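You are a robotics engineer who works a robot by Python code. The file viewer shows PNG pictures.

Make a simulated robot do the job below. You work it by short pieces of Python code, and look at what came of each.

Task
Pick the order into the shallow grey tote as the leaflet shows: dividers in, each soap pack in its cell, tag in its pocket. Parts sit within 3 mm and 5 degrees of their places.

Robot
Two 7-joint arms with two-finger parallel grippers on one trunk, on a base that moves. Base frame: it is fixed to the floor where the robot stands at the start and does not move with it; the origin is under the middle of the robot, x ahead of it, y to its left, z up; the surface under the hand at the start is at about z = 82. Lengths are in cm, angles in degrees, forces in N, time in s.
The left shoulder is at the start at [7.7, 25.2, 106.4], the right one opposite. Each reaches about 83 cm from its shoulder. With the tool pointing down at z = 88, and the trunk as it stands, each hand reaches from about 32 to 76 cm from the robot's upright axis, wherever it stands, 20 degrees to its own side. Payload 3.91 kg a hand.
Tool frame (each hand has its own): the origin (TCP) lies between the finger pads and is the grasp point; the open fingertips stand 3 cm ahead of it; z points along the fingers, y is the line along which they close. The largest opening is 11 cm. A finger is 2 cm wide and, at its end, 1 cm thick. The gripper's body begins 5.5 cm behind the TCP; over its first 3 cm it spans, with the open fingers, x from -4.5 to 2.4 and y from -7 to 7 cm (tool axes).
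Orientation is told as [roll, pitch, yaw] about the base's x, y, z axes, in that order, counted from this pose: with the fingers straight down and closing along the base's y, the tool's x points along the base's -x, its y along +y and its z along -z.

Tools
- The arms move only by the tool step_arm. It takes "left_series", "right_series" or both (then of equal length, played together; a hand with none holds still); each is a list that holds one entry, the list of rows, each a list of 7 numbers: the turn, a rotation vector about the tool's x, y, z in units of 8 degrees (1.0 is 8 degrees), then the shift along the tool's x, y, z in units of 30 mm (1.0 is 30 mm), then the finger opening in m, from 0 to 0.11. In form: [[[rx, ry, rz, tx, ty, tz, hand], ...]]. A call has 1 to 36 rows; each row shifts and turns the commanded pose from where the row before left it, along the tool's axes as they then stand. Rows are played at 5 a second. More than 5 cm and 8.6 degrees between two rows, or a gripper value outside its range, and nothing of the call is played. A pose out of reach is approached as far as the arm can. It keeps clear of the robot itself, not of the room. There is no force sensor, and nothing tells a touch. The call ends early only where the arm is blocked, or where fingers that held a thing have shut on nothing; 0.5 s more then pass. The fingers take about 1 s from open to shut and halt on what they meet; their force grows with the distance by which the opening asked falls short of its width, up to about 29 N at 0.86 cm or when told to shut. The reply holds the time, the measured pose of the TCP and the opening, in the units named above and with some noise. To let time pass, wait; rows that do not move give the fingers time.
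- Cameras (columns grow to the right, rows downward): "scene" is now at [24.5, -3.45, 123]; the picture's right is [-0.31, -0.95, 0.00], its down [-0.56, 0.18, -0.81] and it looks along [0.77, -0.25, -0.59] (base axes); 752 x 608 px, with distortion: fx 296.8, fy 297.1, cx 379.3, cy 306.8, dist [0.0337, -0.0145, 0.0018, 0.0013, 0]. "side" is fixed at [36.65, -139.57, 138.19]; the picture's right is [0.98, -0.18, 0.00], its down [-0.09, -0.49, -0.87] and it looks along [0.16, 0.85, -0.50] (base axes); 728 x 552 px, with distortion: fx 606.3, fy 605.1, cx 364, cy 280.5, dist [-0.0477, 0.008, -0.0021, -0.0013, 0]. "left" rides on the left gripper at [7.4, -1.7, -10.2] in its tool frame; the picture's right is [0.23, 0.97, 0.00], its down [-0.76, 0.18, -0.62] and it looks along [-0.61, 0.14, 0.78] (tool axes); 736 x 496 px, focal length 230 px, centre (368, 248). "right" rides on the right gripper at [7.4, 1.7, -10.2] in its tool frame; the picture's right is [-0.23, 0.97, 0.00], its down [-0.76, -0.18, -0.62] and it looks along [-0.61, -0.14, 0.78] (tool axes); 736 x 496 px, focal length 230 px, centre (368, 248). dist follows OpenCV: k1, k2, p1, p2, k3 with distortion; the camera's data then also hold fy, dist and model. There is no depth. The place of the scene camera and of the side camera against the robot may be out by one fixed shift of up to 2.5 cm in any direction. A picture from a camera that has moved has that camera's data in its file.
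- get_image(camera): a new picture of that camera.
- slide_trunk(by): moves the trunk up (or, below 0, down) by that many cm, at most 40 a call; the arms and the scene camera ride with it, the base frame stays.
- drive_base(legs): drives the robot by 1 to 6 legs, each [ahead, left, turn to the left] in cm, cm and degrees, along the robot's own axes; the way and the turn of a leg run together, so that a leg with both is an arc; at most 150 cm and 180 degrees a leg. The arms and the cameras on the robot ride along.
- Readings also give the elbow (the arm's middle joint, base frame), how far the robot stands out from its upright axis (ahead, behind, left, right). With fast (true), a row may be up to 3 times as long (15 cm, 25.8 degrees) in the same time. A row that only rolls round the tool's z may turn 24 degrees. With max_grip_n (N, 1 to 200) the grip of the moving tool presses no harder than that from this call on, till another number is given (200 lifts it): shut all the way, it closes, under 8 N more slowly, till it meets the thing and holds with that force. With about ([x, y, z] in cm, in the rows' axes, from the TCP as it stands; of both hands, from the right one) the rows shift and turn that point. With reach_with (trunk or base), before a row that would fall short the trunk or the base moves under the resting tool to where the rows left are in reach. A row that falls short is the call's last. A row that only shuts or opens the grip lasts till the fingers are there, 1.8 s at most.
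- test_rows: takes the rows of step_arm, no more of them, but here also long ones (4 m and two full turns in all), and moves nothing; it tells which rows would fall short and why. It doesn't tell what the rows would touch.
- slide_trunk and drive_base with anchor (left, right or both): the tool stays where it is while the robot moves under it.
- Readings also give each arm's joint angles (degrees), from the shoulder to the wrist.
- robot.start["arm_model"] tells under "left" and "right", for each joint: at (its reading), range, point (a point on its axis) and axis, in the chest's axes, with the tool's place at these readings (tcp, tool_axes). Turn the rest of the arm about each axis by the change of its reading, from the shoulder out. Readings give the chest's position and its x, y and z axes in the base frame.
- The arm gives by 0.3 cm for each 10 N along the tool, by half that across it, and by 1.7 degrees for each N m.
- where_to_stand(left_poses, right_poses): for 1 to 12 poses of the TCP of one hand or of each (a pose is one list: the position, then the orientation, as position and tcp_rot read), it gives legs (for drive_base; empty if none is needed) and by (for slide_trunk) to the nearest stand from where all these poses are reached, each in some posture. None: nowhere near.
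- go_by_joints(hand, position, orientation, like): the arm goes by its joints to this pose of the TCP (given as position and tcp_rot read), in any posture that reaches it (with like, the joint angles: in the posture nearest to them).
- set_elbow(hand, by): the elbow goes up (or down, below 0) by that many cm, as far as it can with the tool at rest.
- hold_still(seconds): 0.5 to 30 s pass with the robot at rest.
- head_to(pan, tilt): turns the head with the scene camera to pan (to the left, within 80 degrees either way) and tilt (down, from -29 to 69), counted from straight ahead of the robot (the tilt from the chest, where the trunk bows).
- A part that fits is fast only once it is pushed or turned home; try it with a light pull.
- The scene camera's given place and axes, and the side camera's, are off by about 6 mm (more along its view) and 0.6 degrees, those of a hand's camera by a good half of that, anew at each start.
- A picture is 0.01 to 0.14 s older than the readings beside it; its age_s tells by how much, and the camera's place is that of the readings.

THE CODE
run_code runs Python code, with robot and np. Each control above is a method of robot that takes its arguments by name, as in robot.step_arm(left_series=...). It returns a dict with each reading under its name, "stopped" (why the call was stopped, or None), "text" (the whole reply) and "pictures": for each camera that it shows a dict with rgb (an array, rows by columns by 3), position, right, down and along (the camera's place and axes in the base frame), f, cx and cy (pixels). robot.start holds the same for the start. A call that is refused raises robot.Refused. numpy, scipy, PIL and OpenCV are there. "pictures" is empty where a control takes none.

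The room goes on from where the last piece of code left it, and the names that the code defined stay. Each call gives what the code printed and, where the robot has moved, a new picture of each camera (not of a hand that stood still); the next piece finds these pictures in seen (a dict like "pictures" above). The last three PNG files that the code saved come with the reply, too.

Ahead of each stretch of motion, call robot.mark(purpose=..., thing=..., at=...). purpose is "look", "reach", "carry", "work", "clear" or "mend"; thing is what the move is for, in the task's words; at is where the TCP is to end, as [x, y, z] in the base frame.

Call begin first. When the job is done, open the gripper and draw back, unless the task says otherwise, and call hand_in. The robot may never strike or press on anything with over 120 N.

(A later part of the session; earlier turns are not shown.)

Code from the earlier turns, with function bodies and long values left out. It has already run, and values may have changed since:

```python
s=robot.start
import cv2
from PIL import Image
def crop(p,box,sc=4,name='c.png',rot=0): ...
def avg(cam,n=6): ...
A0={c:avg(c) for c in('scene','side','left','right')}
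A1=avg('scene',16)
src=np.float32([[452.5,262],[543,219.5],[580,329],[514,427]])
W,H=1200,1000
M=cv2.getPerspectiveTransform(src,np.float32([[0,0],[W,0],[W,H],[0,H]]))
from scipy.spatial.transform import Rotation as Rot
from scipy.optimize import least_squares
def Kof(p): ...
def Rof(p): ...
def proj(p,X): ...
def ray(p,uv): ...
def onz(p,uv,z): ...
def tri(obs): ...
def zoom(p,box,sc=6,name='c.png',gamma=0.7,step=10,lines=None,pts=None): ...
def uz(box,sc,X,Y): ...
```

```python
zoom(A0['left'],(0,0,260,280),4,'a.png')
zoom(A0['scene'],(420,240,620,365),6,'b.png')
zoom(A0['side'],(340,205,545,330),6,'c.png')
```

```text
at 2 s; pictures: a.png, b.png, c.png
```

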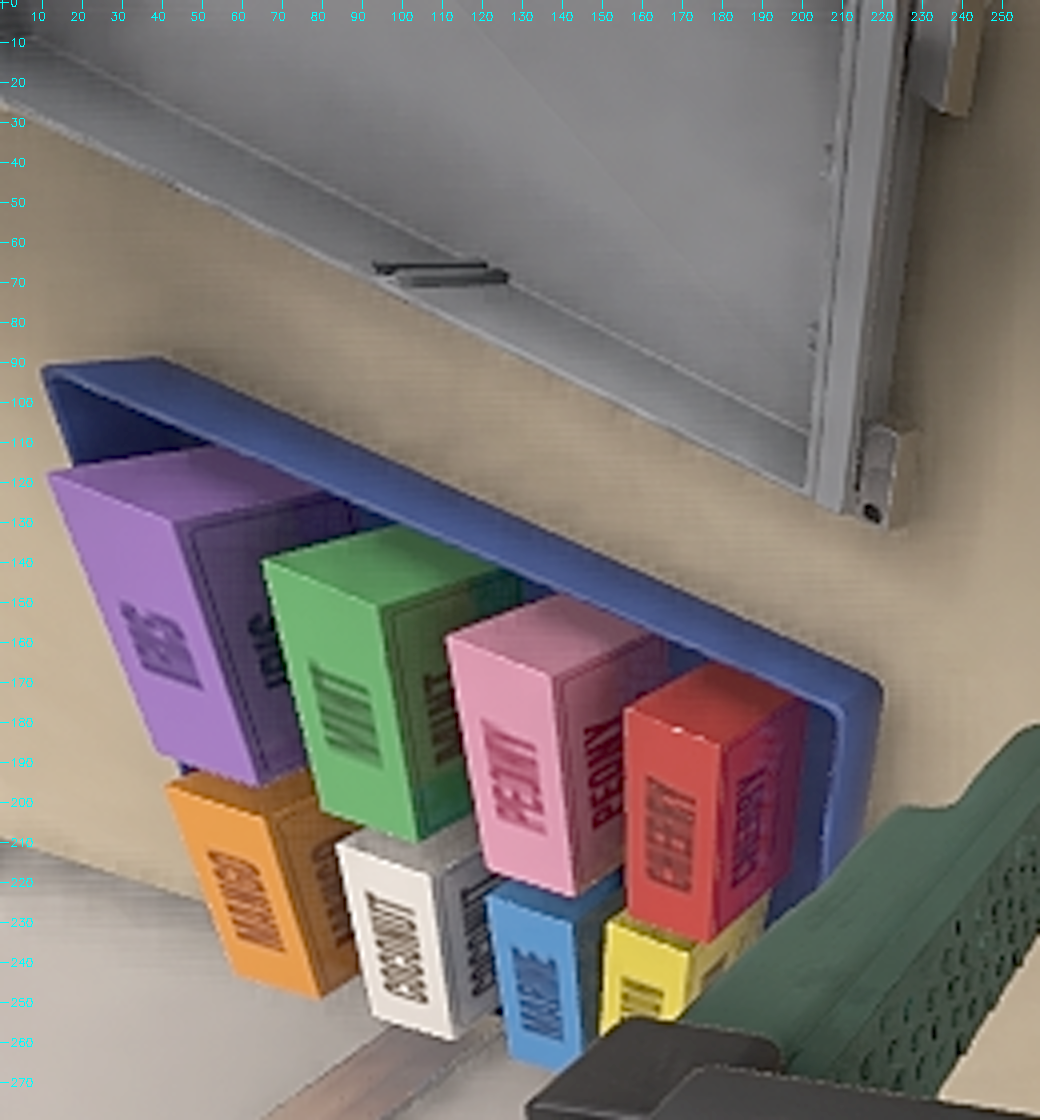

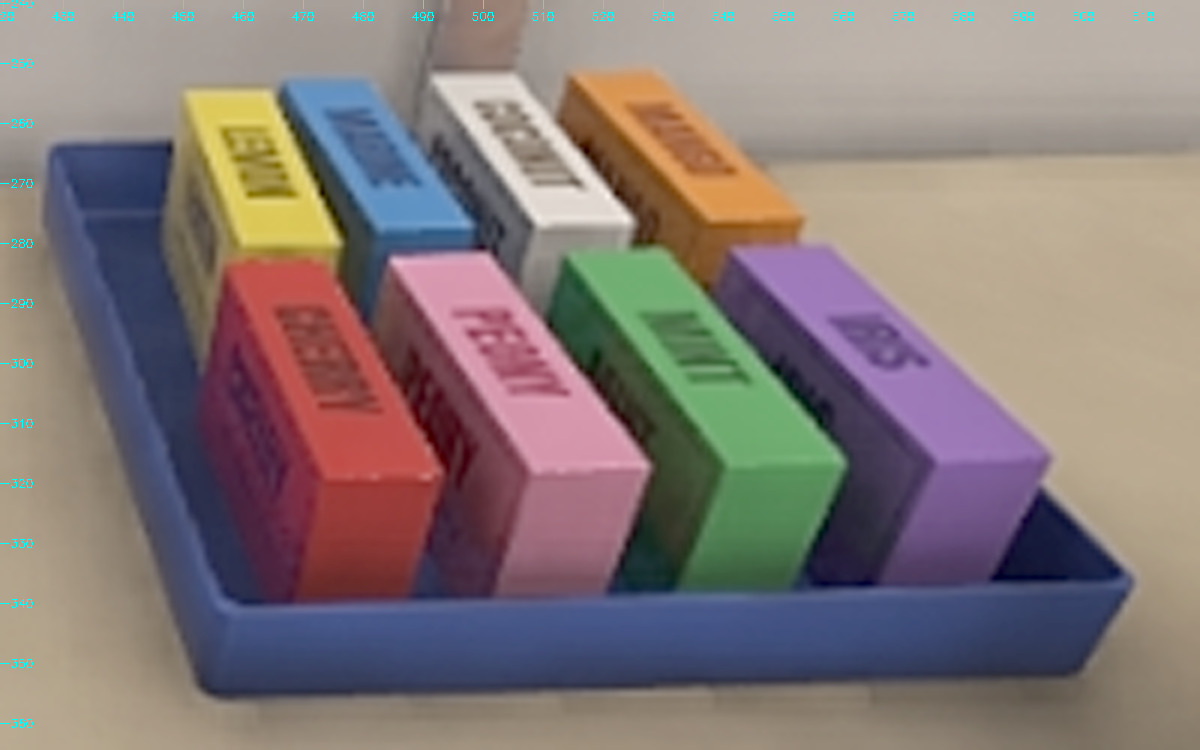

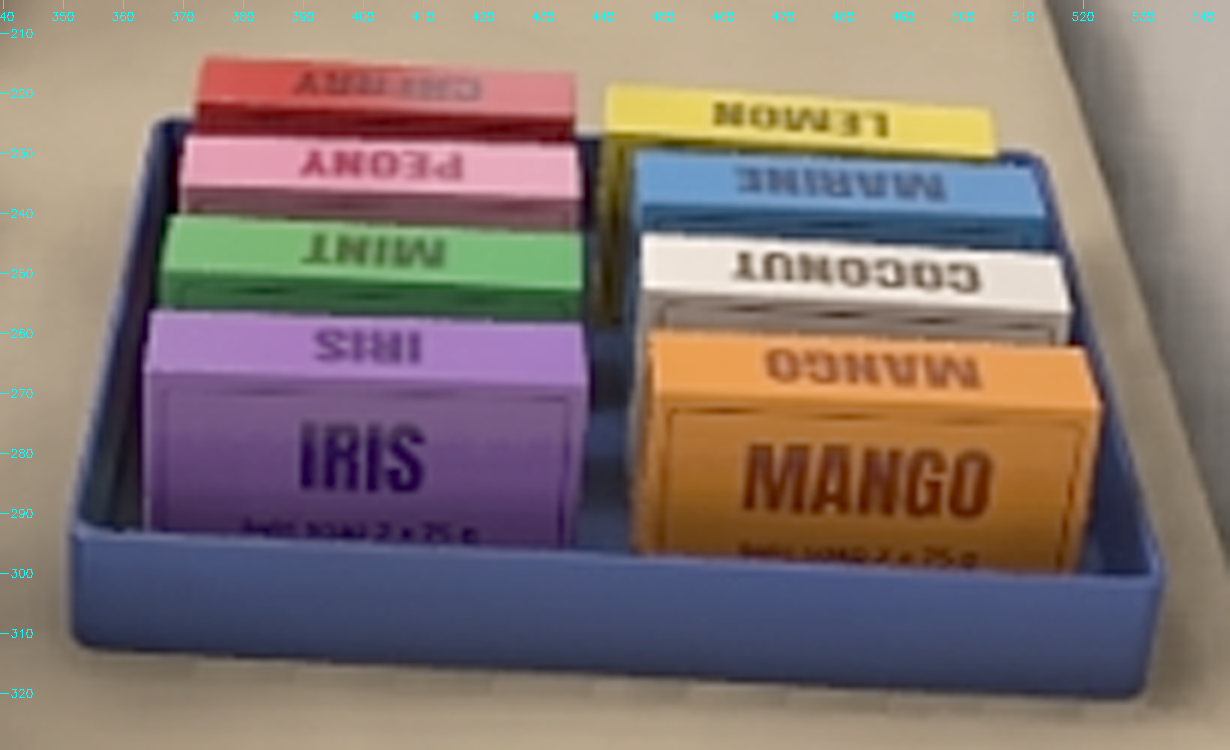

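```python
zoom(A1,(160,285,365,440),6,'a.png')
zoom(A1,(240,345,480,585),5,'b.png')
zoom(A0['right'],(320,220,475,305),7,'c.png')
```

```text
at 2 s; pictures: a.png, b.png, c.png
```

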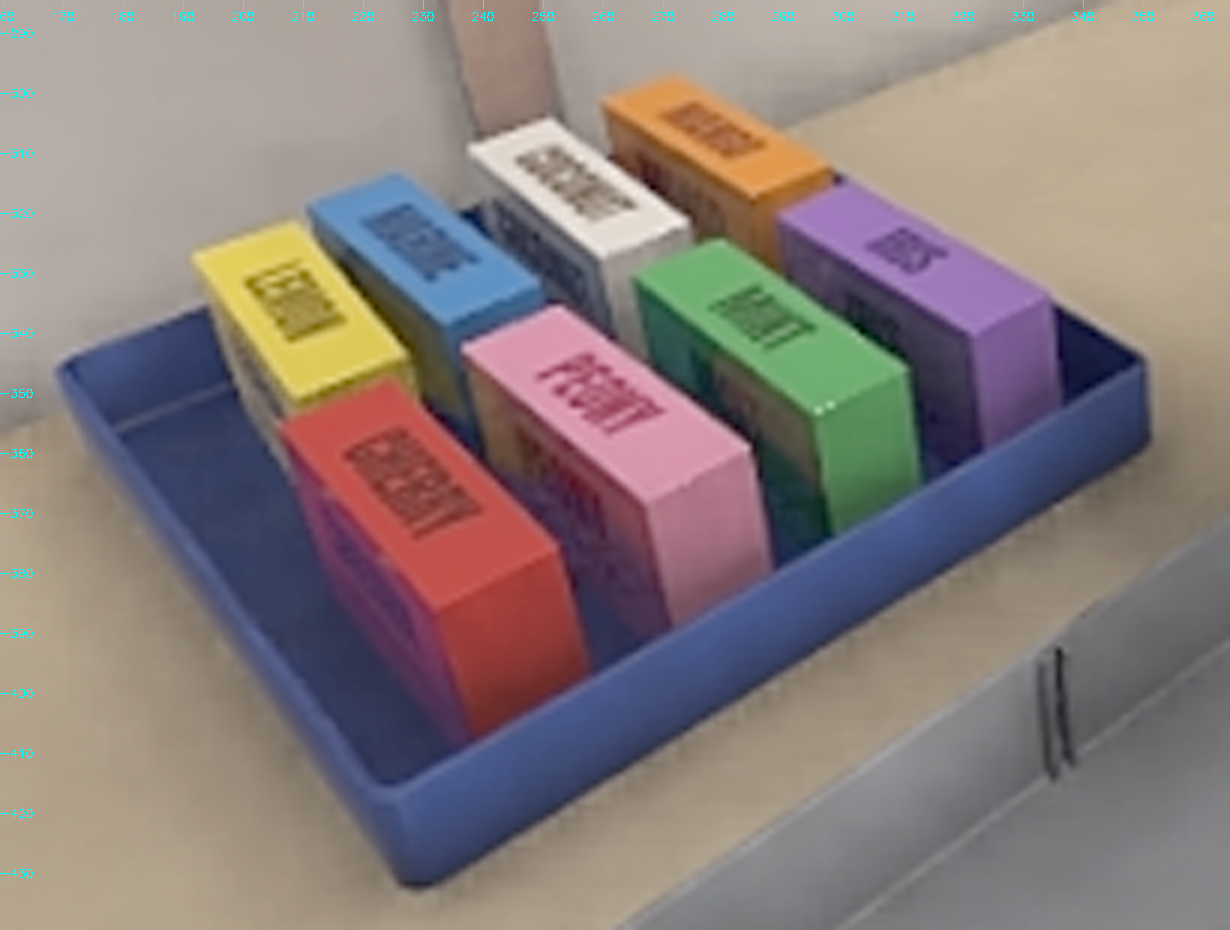

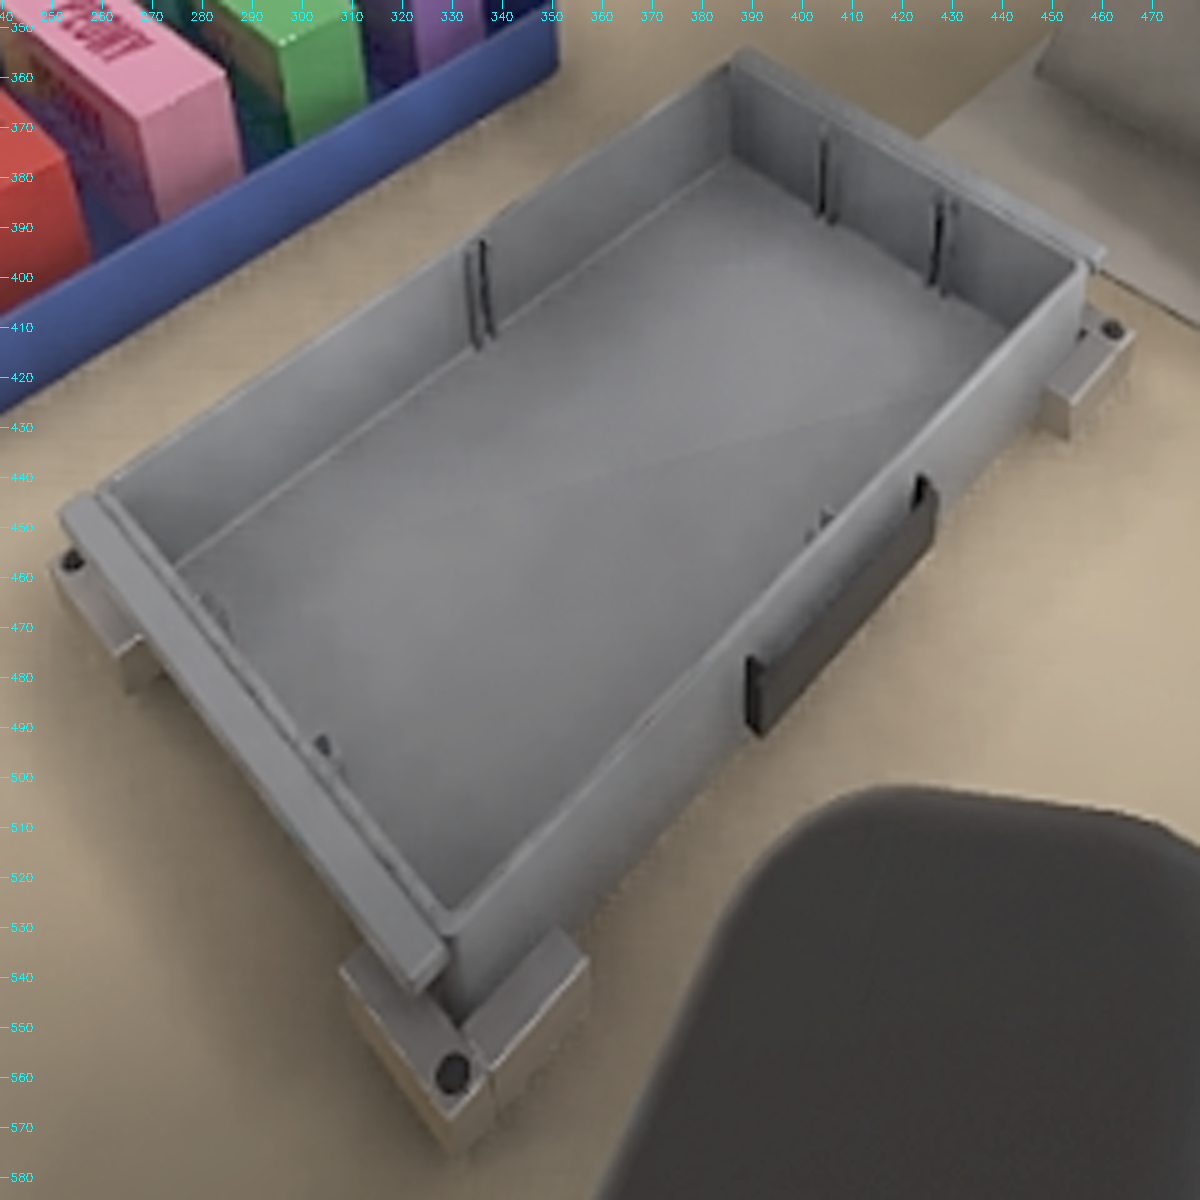

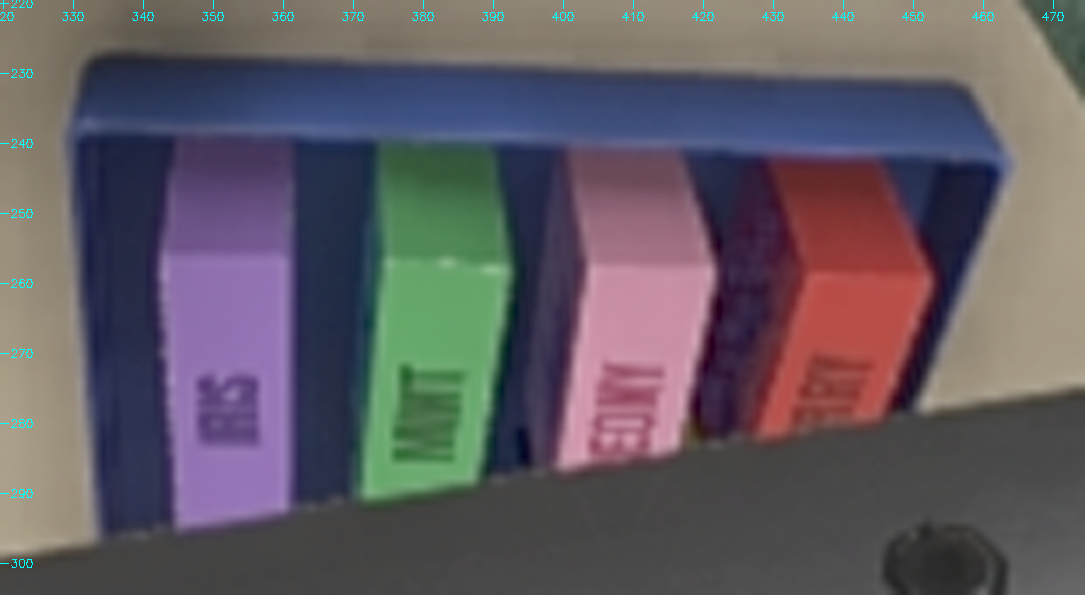

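```python
V={'S0':A0['scene'],'S1':A1,'D':A0['side'],'L0':A0['left'],'R0':A0['right']}
camof={'S0':'scene','S1':'scene','D':'side','L0':'left','R0':'right'}
OBS=[]
def add(view,box,sc,d,w=1.):
    for k,(X,Y) in d.items(): OBS.append((view,k,uz(box,sc,X,Y),w))
add('R0',(290,55),5,dict(sFL=(1113,137),sFR=(81,82)))
add('S0',(460,360),4,dict(sFL=(250,641),sBL=(52,108)))
add('S1',(240,345),5,dict(sFL=(453,1073),sFR=(1113,329),sBL=(72,560)))
add('L0',(0,0),4,dict(sBL=(872,513)))
add('D',(190,150),6,dict(sBL=(805,496),rsR=(629,336),d3TL=(885,65),d3TR=(794,298),d3BR=(798,402),d2TL=(770,62),d2TR=(661,290),d2BR=(665,397),d1TL=(632,99),d1TR=(557,240),d1BR=(563,335),tTL=(492,103),tTR=(454,163),rFR=(417,288)))
add('L0',(275,65),6,dict(rsR=(364,368),rsL=(777,605),d3TL=(812,930),d3TR=(48,546),d3BL=(797,867),d3BR=(88,502),d2TL=(905,813),d2TR=(97,377),d2BL=(880,753),d2BR=(137,340),d1TL=(860,593),d1TR=(364,303),d1BL=(842,550),d1BR=(383,268),tTL=(850,355),tTR=(607,202),rFL=(918,327),rFR=(548,72)))
add('R0',(520,75),5,dict(rsR=(334,365),d3TL=(846,645),d3TR=(122,620),d3BL=(733,593),d3BR=(55,568),d2TL=(984,509),d2TR=(200,479),d2BL=(848,463),d2BR=(124,433),d1TL=(972,340),d1BL=(850,308),d1BR=(366,286),tTL=(1055,147),tTR=(805,135),rFL=(997,85),rFR=(598,64)))
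add('S0',(195,375),5,dict(rsR=(849,402),rsL=(313,430),d3TL=(141,103),d3TR=(1045,67),d3BL=(184,196),d3BR=(1040,158),d2TL=(66,264),d2TR=(1066,217),d2BL=(115,354),d2BR=(1061,311),d1TL=(213,450),d1TR=(868,414),d1BL=(253,537),d1BR=(874,507),tTL=(321,657),tTR=(659,638),rFL=(238,812),rFR=(797,780)))
PK={ # FR FL BL BR
'L0':((0,0),4,dict(iris=[(48,473),(174,521),(256,787),(159,752)],mint=[(262,561),(379,604),(417,842),(322,806)],peony=[(446,636),(549,673),(574,896),(486,870)],cherry=[(625,710),(720,745),(709,943),(627,915)],mango=[(166,785),(264,817),(321,998),(237,974)],coco=[(337,845),(430,876),(454,1039),(373,1015)],marine=[(486,898),(572,922),None,(510,1057)],lemon=[(608,921),(691,952),None,None])),
'S0':((420,240),6,dict(iris=[(1051,458),(934,461),(730,246),(828,245)],mint=[(847,461),(725,465),(565,251),(666,249)],peony=[(651,467),(528,471),(389,256),(488,253)],cherry=[(443,474),(320,478),(226,261),(327,259)],mango=[(805,218),(708,221),(567,73),(652,71)],coco=[(634,221),(535,225),(430,74),(515,73)],marine=[(474,229),(374,232),(281,81),(369,80)],lemon=[(341,245),(240,248),(184,91),(272,90)])),
'D':((340,205),6,dict(iris=[(146,372),(152,310),(582,323),(587,385)],mint=[(161,275),(170,215),(583,232),(585,291)],peony=[(180,184),(186,137),(577,146),(582,196)],cherry=[(197,101),(204,57),(574,72),(576,114)],mango=[(655,393),(649,331),(1085,348),(1102,408)],coco=[(643,289),(640,234),(1059,255),(1071,309)],marine=[(636,201),(634,152),(1037,168),(1048,217)],lemon=[(606,131),(605,85),(989,109),(997,152)])),
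'S1':((160,285),6,dict(iris=[(1052,298),(973,334),(777,214),(849,179)],mint=[(907,367),(815,413),(635,274),(718,238)],peony=[(750,448),(647,502),(462,346),(555,305)],cherry=[(556,546),(437,609),(280,425),(388,378)],mango=[(833,165),(753,196),(602,102),(675,75)],coco=[(690,221),(600,257),(469,148),(549,118)],marine=[(546,285),(447,324),(306,204),(397,173)],lemon=[(410,355),(297,400),(192,254),(292,219)])),
'R0':((320,220),7,dict(iris=[(161,254),(292,254),None,None],mint=[(384,260),(513,267),None,None],peony=[(585,263),(715,266),None,None],cherry=[(805,270),(934,274),None,None]))}
for v,(box,sc,d) in PK.items():
    for n,l in d.items(): add(v,box,sc,{n+c:q for c,q in zip(['FR','FL','BL','BR'],l) if q})
CAMS=['scene','side','left','right']
def corr(p,cam,C):
    q=dict(p); R=Rof(p); e=C[cam]
    q['position']=p['position']+R@e[:3]+(C['sh_'+cam] if 'sh_'+cam in C else 0)
    R2=R@Rot.from_rotvec(np.radians(e[3:6])).as_matrix()
    q['right'],q['down'],q['along']=R2.T
    if cam in('left','right'): q['cx']=p['cx']-.5; q['cy']=p['cy']-.5
    return q
def BA():
    names=sorted({o[1] for o in OBS if sum(1 for u in OBS if u[1]==o[1])>1})
    X0=np.array([tri([(V[o[0]],o[2]) for o in OBS if o[1]==n])[0] for n in names])
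    ix={n:i for i,n in enumerate(names)}
    G={v:[o for o in OBS if o[0]==v and o[1] in ix] for v in V}
    def unpack(x):
        C={c:x[6*i:6*i+6] for i,c in enumerate(CAMS)}; C['sh_scene']=x[24:27]; C['sh_side']=x[27:30]
        return C,x[30:].reshape(-1,3)
    def res(x):
        C,X=unpack(x); r=[]
        for v,os_ in G.items():
            if not os_: continue
            r.append(((proj(corr(V[v],camof[v],C),X[[ix[o[1]] for o in os_]])-np.array([o[2] for o in os_]))*np.array([o[3] for o in os_])[:,None]).ravel()/0.4)
        for c in CAMS:
            k=1 if c in('scene','side') else .55
            r.append(C[c]/(k*np.array([.35,.35,.5,.35,.35,.35])))
        r.append(C['sh_scene']/1.2); r.append(C['sh_side']/1.2)
        return np.concatenate(r)
    sol=least_squares(res,np.r_[np.zeros(30),X0.ravel()],loss='soft_l1',f_scale=2)
    C,X=unpack(sol.x)
    for v,os_ in G.items():
        if not os_: continue
        e=proj(corr(V[v],camof[v],C),X[[ix[o[1]] for o in os_]])-np.array([o[2] for o in os_])
        print(v,'rms',np.sqrt((e**2).mean()).round(2),[(o[1],a.round(1)) for o,a in zip(os_,e) if np.abs(a).max()>1])
    return C,{n:X[i] for n,i in ix.items()}
C,X=BA()
print(C)
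for n,x in X.items(): print(n,x)
```

```text
S0 rms 0.25 [('d1BL', array([-0.4, -1.1]))]
S1 rms 0.29 []
D rms 0.19 []
L0 rms 0.27 [('marineFR', array([ 0.1, -1.2]))]
R0 rms 0.26 []
{'scene': array([ 0.07,  0.12, -0.3 , -0.02, -0.1 ,  0.38]), 'side': array([ 0.05,  0.04,  0.18,  0.03, -0.1 ,  0.04]), 'left': array([ 0.14, -0.17,  0.19, -0.16, -0.01,  0.09]), 'right': array([-0.1 ,  0.22, -0.23, -0.04,  0.03,  0.03]), 'sh_scene': array([ 0.87, -0.52, -0.44]), 'sh_side': array([ 0.75,  0.51, -1.02])}
cherryBL [ 70.54 -35.62  89.8 ]
cherryBR [ 69.6  -38.92  89.86]
cherryFL [ 59.05 -32.2   89.8 ]
cherryFR [ 58.19 -35.62  89.79]
cocoBL [ 80.73 -50.9   89.79]
cocoBR [ 79.71 -54.21  89.84]
cocoFL [ 69.21 -47.25  89.83]
cocoFR [ 68.27 -50.66  89.83]
d1BL [46.73  6.72 83.55]
d1BR [42.76 -8.09 82.9 ]
d1TL [46.94  6.69 87.1 ]
d1TR [42.96 -8.12 86.92]
d2BL [53.07 10.58 83.  ]
d2BR [ 46.09 -14.6   82.9 ]
d2TL [53.16 10.57 87.13]
d2TR [ 46.21 -14.62  87.11]
d3BL [57.73  9.18 83.14]
d3BR [ 50.91 -15.9   82.86]
d3TL [57.92  9.2  87.16]
d3TR [ 50.96 -15.91  87.06]
irisBL [ 65.8  -52.59  89.87]
irisBR [ 64.98 -55.89  89.77]
irisFL [ 54.15 -49.46  89.82]
irisFR [ 53.35 -52.94  89.72]
lemonBL [ 82.7  -40.72  89.82]
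lemonBR [ 81.61 -43.98  89.89]
lemonFL [ 71.3  -36.67  89.76]
lemonFR [ 70.27 -40.08  89.75]
mangoBL [ 79.17 -56.41  89.75]
mangoBR [ 78.26 -59.73  89.76]
mangoFL [ 67.55 -53.23  89.79]
mangoFR [ 66.69 -56.61  89.72]
marineBL [ 82.49 -45.05  89.73]
marineBR [ 81.45 -48.38  89.77]
marineFL [ 70.68 -41.77  89.78]
marineFR [ 69.74 -45.13  89.8 ]
mintBL [ 67.4  -47.07  89.83]
mintBR [ 66.47 -50.48  89.75]
mintFL [ 55.82 -43.57  89.86]
mintFR [ 54.95 -47.08  89.77]
peonyBL [ 69.02 -41.13  89.82]
peonyBR [ 68.22 -44.49  89.82]
peonyFL [ 57.33 -38.12  89.81]
peonyFR [ 56.5  -41.54  89.79]
rFL [40.6   6.59 84.1 ]
rFR [37.44 -4.75 84.05]
rsL [48.91  5.35 83.45]
rsR [45.36 -8.21 82.89]
sBL [ 49.79 -27.22  84.44]
sFL [ 32.65 -22.48  84.34]
sFR [ 24.98 -49.91  84.37]
tTL [41.1   3.99 88.27]
tTR [39.28 -2.62 88.27]
at 2 s; pictures: none, as the robot has not moved
```

```python
def VC(v): return corr(V[v],camof[v],C)
th=-15.5
def Rz(a): return Rot.from_euler('z',a,degrees=True).as_matrix()
TC=(X['sBL']+X['sFR'])/2; TC[2]=0
def toT(x): return (np.array(x)-TC)@Rz(th)
def frT(t): return TC+np.array(t,float)@Rz(th).T
cr={'R0':((290,55),5),'S0':((460,360),4),'S1':((240,345),5),'L0':((0,0),4),'D':((190,150),6)}
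def T3(name,**k):
    x,e=tri([(VC(v),uz(*cr[v],*q)) for v,q in k.items()]); print(name,toT(x),e)
T3('floorBR',R0=(178,648),S0=(747,139),S1=(733,160))
T3('rimBR in',R0=(158,708),S0=(803,58),S1=(729,66),D=(618,818))
T3('rimFL in',R0=(1112,193),S0=(303,549),S1=(449,912),D=(312,411))
T3('rimFR in',R0=(108,141),S1=(1074,264),D=(72,797))
T3('rimBL in',S0=(105,79),S1=(107,487),D=(764,428),L0=(807,489))
T3('flangeFL',R0=(1168,181),S0=(255,565),S1=(414,985))
T3('flangeFR',R0=(52,124),S1=(1107,250))
T3('flangeBL',S0=(66,75),S1=(59,514),L0=(840,514))
T3('flangeBR',R0=(117,711),S0=(832,51),S1=(748,46))
T3('pocket FLtop',R0=(757,123),S0=(646,598),S1=(760,672))
T3('pocket FRtop',R0=(461,106),S0=(931,584),S1=(938,494))
T3('pocket BLtop',R0=(757,150),S0=(640,570),S1=(746,657))
T3('pocket BRtop',R0=(460,135),S0=(918,557),S1=(922,474))
T3('pocket FLbot',S0=(609,636),S1=(760,737))
T3('pocket FRbot',S0=(884,622),S1=(933,542))
T3('backslot bot',R0=(527,655),S0=(414,154),S1=(486,343),L0=(497,269))
T3('backslot top',R0=(540,712),S0=(452,76),S1=(477,246),L0=(387,272))
T3('frontslot top',R0=(615,177),S0=(776,521),S1=(820,527),D=(200,588))
T3('Rslot1 top',R0=(133,358),S0=(1065,332),S1=(945,200))
T3('Rslot2 top',R0=(150,546),S0=(918,182),S1=(828,133))
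T3('Lslot1 top',R0=(1025,402),D=(457,422))
T3('Lslot2 top',R0=(965,586),D=(614,428))
for n in X:
    if n[0] in 'dtrs': print(n,toT(X[n]))
for n in ['marine','mango','iris','lemon','mint','peony','cherry','coco']:
    q=np.array([X[n+c] for c in['FR','FL','BL','BR']]); d=(q[2]+q[3]-q[0]-q[1])/2; w=(q[1]+q[2]-q[0]-q[3])/2
    print(n,q.mean(0),toT(q.mean(0)),np.linalg.norm(d).round(2),np.linalg.norm(w).round(2),np.degrees(np.arctan2(d[1],d[0])).round(1))
```

```text
floorBR [  7.63 -13.1   82.84] [array([-0.1, -0.7]), array([-1.2,  0. ]), array([ 0.1, -0.8])]
rimBR in [  7.85 -13.07  87.47] [array([ 0.3, -0.5]), array([-0.6, -0.5]), array([ 0. , -0.5]), array([-0.3,  0.4])]
rimFL in [-7.72 13.17 87.38] [array([-0. ,  0.5]), array([-0.5, -1.4]), array([0. , 0.6]), array([-0.7,  0.2])]
rimFR in [ -7.64 -13.03  87.37] [array([0.7, 2. ]), array([-0.6, -0. ]), array([-1.9,  0.2])]
rimBL in [ 7.84 13.14 87.41] [array([-0.4, -0.1]), array([0.2, 0.2]), array([ 0.2, -0.1]), array([-0.4, -0.3])]
flangeFL [-8.13 14.52 87.27] [array([-0.1, -0.4]), array([ 0.3, -0.1]), array([-0.6,  0.2])]
flangeFR [ -8.13 -14.49  87.28] [array([-0., -0.]), array([-0., -0.])]
flangeBL [ 8.21 14.4  87.28] [array([ 0. , -0.2]), array([ 0.2, -0.3]), array([ 0.4, -0.1])]
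flangeBR [  8.15 -14.57  87.35] [array([ 0., -0.]), array([-0.2, -0.1]), array([ 0.1, -0. ])]
pocket FLtop [-8.74  3.86 85.96] [array([0.1, 0.8]), array([ 0.6, -0.7]), array([0.5, 1.2])]
pocket FRtop [-8.82 -3.98 85.77] [array([0.2, 0.4]), array([-0.3,  0.7]), array([ 0.3, -0.5])]
pocket BLtop [-8.24  3.9  86.29] [array([0.1, 0.2]), array([-0.1, -0.2]), array([0.3, 0.2])]
pocket BRtop [-8.23 -3.98 86.04] [array([0.2, 0.3]), array([-0.3,  0.3]), array([ 0.3, -0.2])]
pocket FLbot [-8.91  4.09 83.84] [array([-0. , -0.4]), array([0.1, 0.3])]
pocket FRbot [-8.97 -3.66 83.94] [array([-0. , -0.3]), array([0.1, 0.2])]
backslot bot [ 7.62 -0.05 82.63] [array([ 0.1, -0.1]), array([-0.2, -0.2]), array([0.3, 0. ]), array([0. , 0.1])]
backslot top [ 7.69 -0.04 87.15] [array([ 0. , -0.2]), array([ 0.5, -0.1]), array([-0.1,  0.2]), array([0.4, 0.6])]
frontslot top [-7.6   0.13 87.21] [array([ 0.5, -0.1]), array([-0. ,  0.1]), array([ 0.1, -0.5]), array([0. , 0.3])]
Rslot1 top [ -2.72 -12.98  87.05] [array([0.2, 0.3]), array([-0.3, -0.3]), array([0.4, 0.1])]
Rslot2 top [  2.58 -12.95  87.11] [array([0.2, 0.2]), array([-0.6,  0.1]), array([ 0.4, -0.2])]
Lslot1 top [-2.61 12.9  87.29] [array([0.1, 0.5]), array([-0.3,  0.2])]
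Lslot2 top [ 2.76 13.04 87.24] [array([-0., -0.]), array([ 0., -0.])]
d1BL [-3.09 46.14 83.55]
d1BR [-2.96 30.81 82.9 ]
d1TL [-2.88 46.16 87.1 ]
d1TR [-2.76 30.83 86.92]
d2BL [ 1.99 51.56 83.  ]
d2BR [ 1.98 25.42 82.9 ]
d2TL [ 2.07 51.57 87.13]
d2TR [ 2.11 25.43 87.11]
d3BL [ 6.84 51.45 83.14]
d3BR [ 6.98 25.46 82.86]
d3TL [ 7.02 51.52 87.16]
d3TR [ 7.03 25.47 87.06]
rFL [-8.96 44.37 84.1 ]
rFR [-8.98 32.61 84.05]
rsL [-0.63 45.4  83.45]
rsR [-0.42 31.38 82.89]
sBL [ 8.92 14.25 84.44]
sFL [-8.86 14.24 84.34]
sFR [ -8.92 -14.25  84.37]
tTL [-7.79 42.   88.27]
tTR [-7.77 35.15 88.27]
marine [ 76.09 -45.08  89.77] [39.04  4.07 89.77] 12.21 3.48 -15.5
mango [ 72.92 -56.49  89.76] [39.03 -7.78 89.76] 12.01 3.47 -15.2
iris [ 59.57 -52.72  89.8 ] [25.16 -7.71 89.8 ] 12.03 3.49 -14.7
lemon [ 76.47 -40.36  89.8 ] [38.15  8.72 89.8 ] 12.04 3.5 -19.3
mint [ 61.16 -47.05  89.8 ] [25.18 -1.82 89.8 ] 12.05 3.57 -16.6
peony [ 62.77 -41.32  89.81] [25.2   4.13 89.81] 12.08 3.49 -14.3
cherry [ 64.34 -35.59  89.81] [25.19 10.07 89.81] 11.93 3.48 -16.4
coco [ 74.48 -50.75  89.82] [39.01 -1.83 89.82] 12.03 3.49 -17.4
at 2 s; pictures: none, as the robot has not moved
```

```python
for v,uv in [('S1',(588,333)),('S1',(490,508)),('D',(249,163)),('D',(190,241)),('L0',(540,116)),('L0',(420,10))]:
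    print('edge',v,toT(onz(VC(v),uv,82.5)))
x,e=tri([(VC('S1'),(452.5,262)),(VC('R0'),(197,206)),(VC('D'),(212,171))]);print('leaf TL',x,toT(x),e)
x,e=tri([(VC('S1'),(543,219.5)),(VC('D'),(58,345))]);print('leaf TR',x,toT(x),e)
print('leaf BL',toT(onz(VC('S1'),(514,427),82.6)))
print('shoulders',toT([7.7,-25.2,106.4]),toT([7.7,25.2,106.4]),toT([0,0,0]))
poses=[list(frT([39,4,90.8]))+[0,0,-15.5],list(frT([39,-7.8,90.8]))+[0,0,-15.5],list(frT([39,-7.8,100]))+[0,0,-15.5],list(frT([38.1,8.7,100]))+[0,0,-19],
list(frT([-2.9,38.5,88]))+[0,0,74.5],list(frT([7,38.5,88]))+[0,0,74.5],list(frT([-7.8,38.5,89]))+[0,0,74.5],list(frT([-8.4,0,90]))+[0,0,74.5],list(frT([-5.3,-6.6,90]))+[0,0,74.5],list(frT([-5.3,6.6,90]))+[0,0,74.5],list(frT([0,0,88]))+[0,0,-15.5]]
poses=[[float(a) for a in p] for p in poses]
print(robot.where_to_stand(right_poses=poses)['text'])
print(robot.where_to_stand(right_poses=poses[4:])['text'])
print(robot.where_to_stand(left_poses=poses)['text'])
print(robot.where_to_stand(left_poses=poses[4:])['text'])
zoom(A0['side'],(0,0,320,360),3,'a.png',step=20)
zoom(A1,(340,0,752,320),3,'b.png',step=20)
zoom(A1,(480,280,752,608),3,'c.png',step=20)
```

```text
edge S1 [-18.21 -60.05  82.5 ]
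edge S1 [-18.99  -3.85  82.5 ]
edge D [-18.8   61.09  82.5 ]
edge D [-18.57  11.79  82.5 ]
edge L0 [-18.4   61.18  82.5 ]
edge L0 [-18.86  35.72  82.5 ]
leaf TL [ 31.13 -55.67 108.47] [ -1.45 -18.15 108.47] [array([-1.5, -1.1]), array([ 0.4, -1.1]), array([-1.4,  0.9])]
leaf TR [ 19.98 -95.21 108.31] [ -1.63 -59.23 108.31] [array([-0.9,  0.3]), array([-2.6, -0.5])]
leaf BL [-16.27 -18.63  82.6 ]
shoulders [-32.17   4.95 106.4 ] [-45.64  53.52 106.4 ] [-46.33  27.18   0.  ]
legs: None
by: None
legs: [[0.0, 7.5, 0.0]]
by: 0.0
legs: None
by: None
legs: [[0.0, -30.0, 0.0]]
by: 0.0
at 2 s; pictures: scene, side, a.png, b.png, c.png
```

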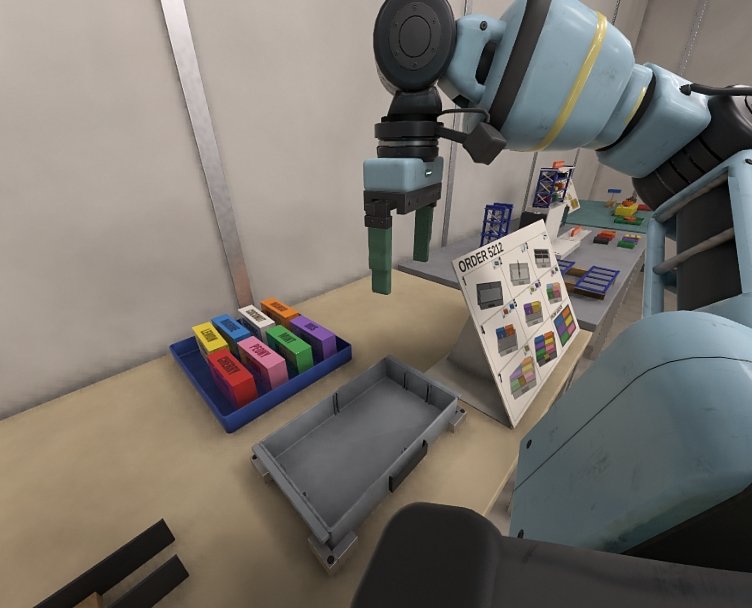

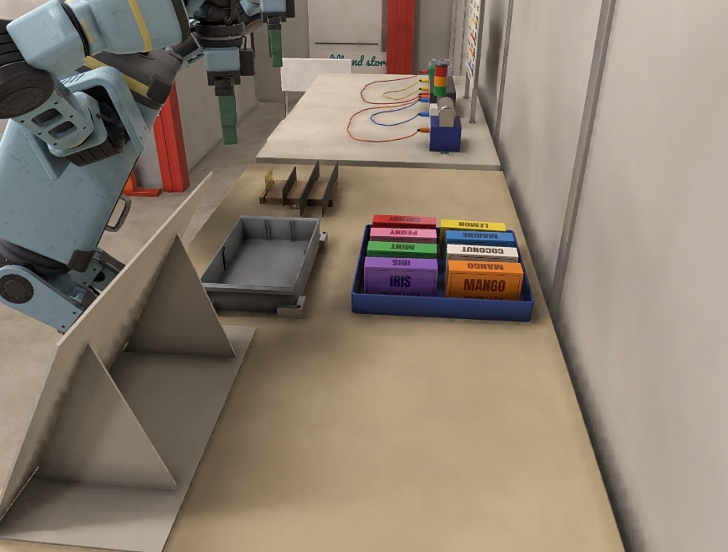

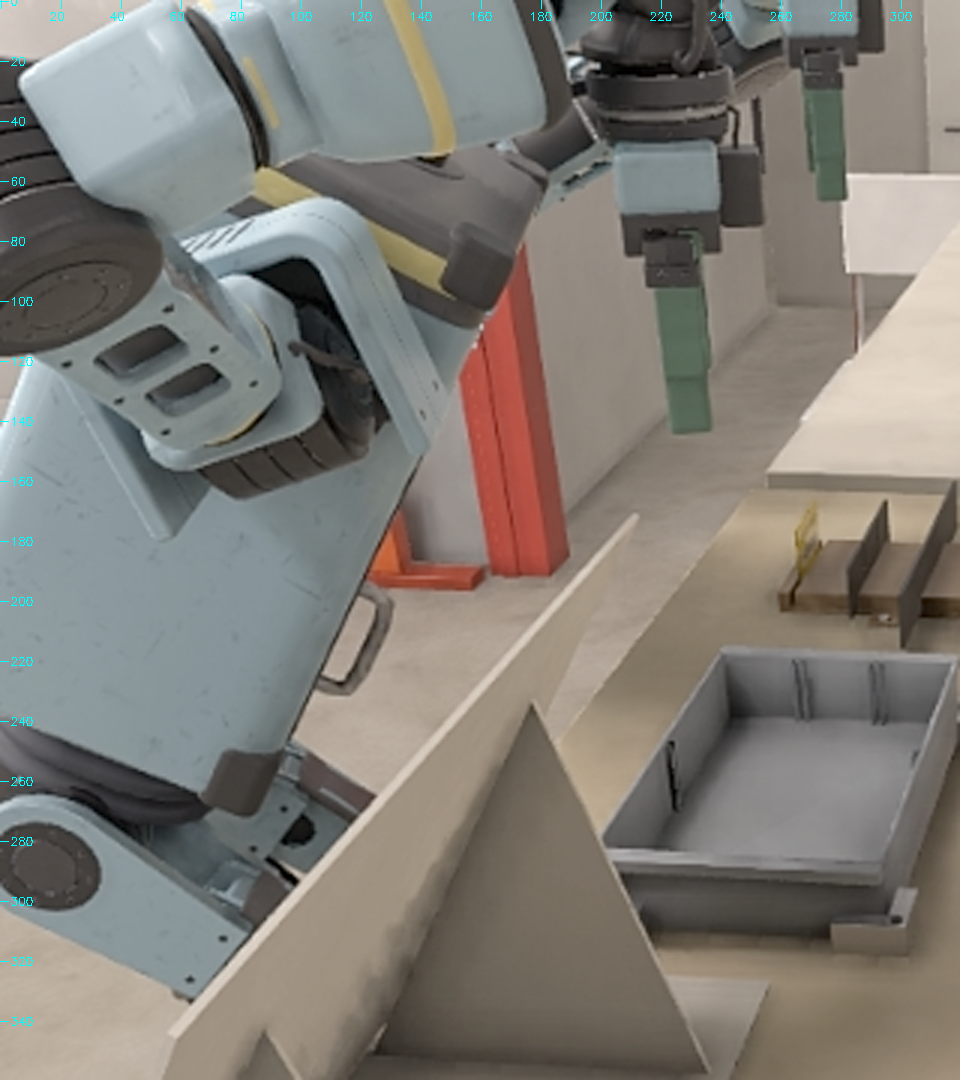

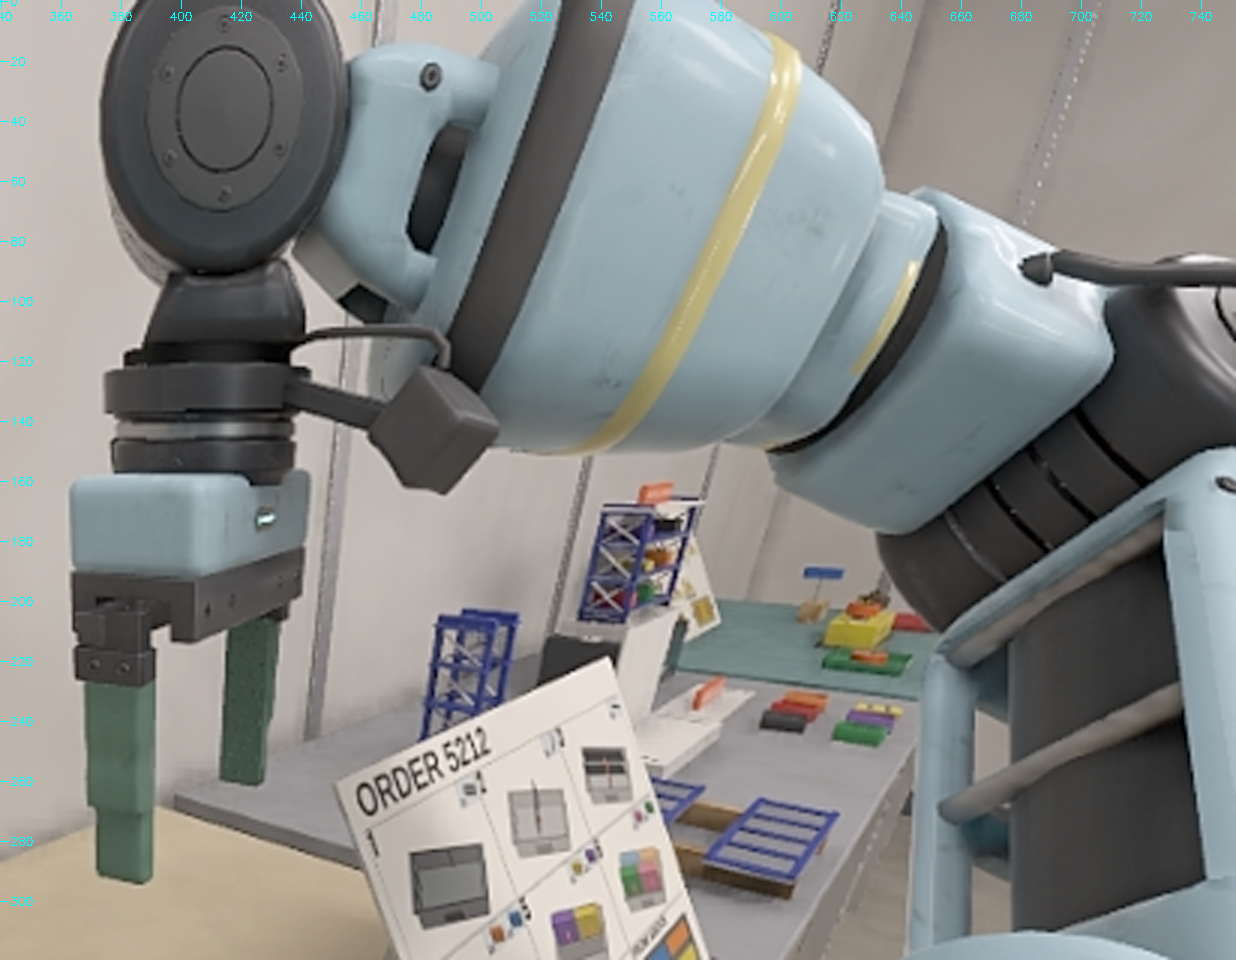

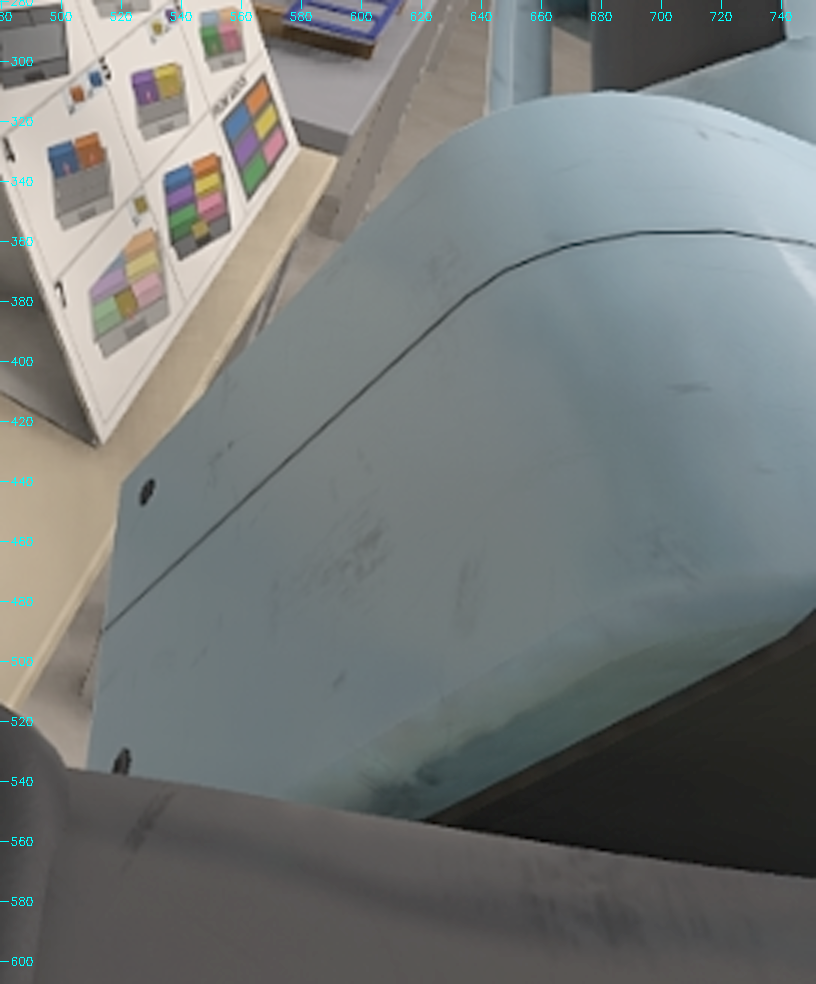

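```python
AM=s['arm_model']
R0t=np.diag([-1.,1,-1])
def Rtool(rpy): return Rot.from_euler('xyz',rpy,degrees=True).as_matrix()@R0t
def rpyof(R): return Rot.from_matrix(R@R0t).as_euler('xyz',degrees=True)
def rod(a,t):
    K=np.array([[0,-a[2],a[1]],[a[2],0,-a[0]],[-a[1],a[0],0]]); return np.eye(3)+np.sin(t)*K+(1-np.cos(t))*K@K
AMn={h:{k:np.array(v,float) for k,v in AM[h].items()} for h in AM}
for h in AMn: AMn[h]['axis']/=np.linalg.norm(AMn[h]['axis'],axis=1)[:,None]
def fk(h,q):
    m=AMn[h]; R=np.eye(3); t=np.zeros(3); P=[];A=[]
    for i in range(7):
        P.append(R@m['point'][i]+t);A.append(R@m['axis'][i])
        Ri=rod(m['axis'][i],np.radians(q[i]-m['at'][i])); t=t+R@(m['point'][i]-Ri@m['point'][i]); R=R@Ri
    return R@m['tcp']+t,R@m['tool_axes'].T,np.array(P),np.array(A)
def chest(r): return np.array(r['chest position']),np.array(r['chest axes']).T
cp,cR=chest(s)
for h in('left','right'):
    p,R,P,A=fk(h,s[h+'_joint angles']); print(cp+cR@p,rpyof(cR@R),(cp+P@cR.T))
def ik(h,pos,R,ch,q0,mar=4,it=60):
    cp,cR=ch; pt=cR.T@(np.array(pos)-cp); Rt=cR.T@R; q=np.array(q0,float); rg=AMn[h]['range']; mid=rg.mean(1); hw=(rg[:,1]-rg[:,0])/2
    for k in range(it):
        p,Rr,P,A=fk(h,q)
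        e=np.r_[pt-p,20*Rot.from_matrix(Rt@Rr.T).as_rotvec()]
        J=np.r_[np.cross(A,p-P).T,20*A.T]
        z=(q-mid)/hw; g=-0.15*z**7 if k<it-10 else np.zeros(7)
        Ji=J.T@np.linalg.inv(J@J.T+2*np.eye(6))
        dq=Ji@e+(np.eye(7)-Ji@J)@g
        dq*=min(1,0.3/np.abs(dq).max()) if np.abs(dq).max()>0 else 1
        q=np.clip(q+np.degrees(dq),rg[:,0]+mar,rg[:,1]-mar)
    return q,np.linalg.norm(e),cp+P@cR.T
for q4 in(2,10,20,30,40,60,120,140,144):
    q=np.array(AM['right']['at']);q[3]=q4;p,R,P,A=fk('right',q);print(q4,np.linalg.norm(P[5]-P[1]))
for ps in([poses[0]],[poses[1]],poses[:4],poses[:4]+poses[8:10]):
    print(robot.where_to_stand(right_poses=ps)['text'].replace('\n',' '),'|',robot.where_to_stand(left_poses=ps)['text'].replace('\n',' '))
```

```text
[ 43.12  -3.15 116.98] [ 0.05 -0.03  0.08] [[  7.68  18.15 106.45]
 [  7.68  25.15 106.45]
 [ 16.67  25.55 110.78]
 [ 37.27  23.68 121.9 ]
 [ 40.98  15.63 127.11]
 [ 43.11  -3.16 135.98]
 [ 43.1   -3.15 130.48]]
[ 33.46 -43.33 113.23] [ 0.03 -0.07 -0.05] [[  7.68 -18.25 106.45]
 [  7.68 -25.25 106.45]
 [  6.4  -34.04 111.  ]
 [  6.08 -54.24 122.99]
 [ 15.28 -52.33 127.15]
 [ 33.44 -43.34 132.24]
 [ 33.44 -43.33 126.74]]
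2 64.10576831666124
10 64.29012170831518
20 64.08083686033406
30 63.38463500073239
40 62.2068406627499
60 58.44613806127404
120 37.26245323840954
140 27.630438328759194
144 25.59710872452746
legs: [[7.5, -7.5, 0.0], [0.0, 0.0, 30.0]] by: 0.0 | legs: [[0.0, -37.5, 0.0], [0.0, 0.0, -60.0]] by: 0.0
legs: [[7.5, -22.5, 0.0], [0.0, 0.0, 15.0]] by: 0.0 | legs: [[0.0, -30.0, 0.0], [0.0, 0.0, -90.0]] by: 0.0
legs: [[7.5, -15.0, 0.0], [0.0, 0.0, 30.0]] by: 10.0 | legs: [[0.0, -30.0, 0.0], [0.0, 0.0, -90.0]] by: 0.0
legs: None by: None | legs: None by: None
at 2 s; pictures: scene, side
```

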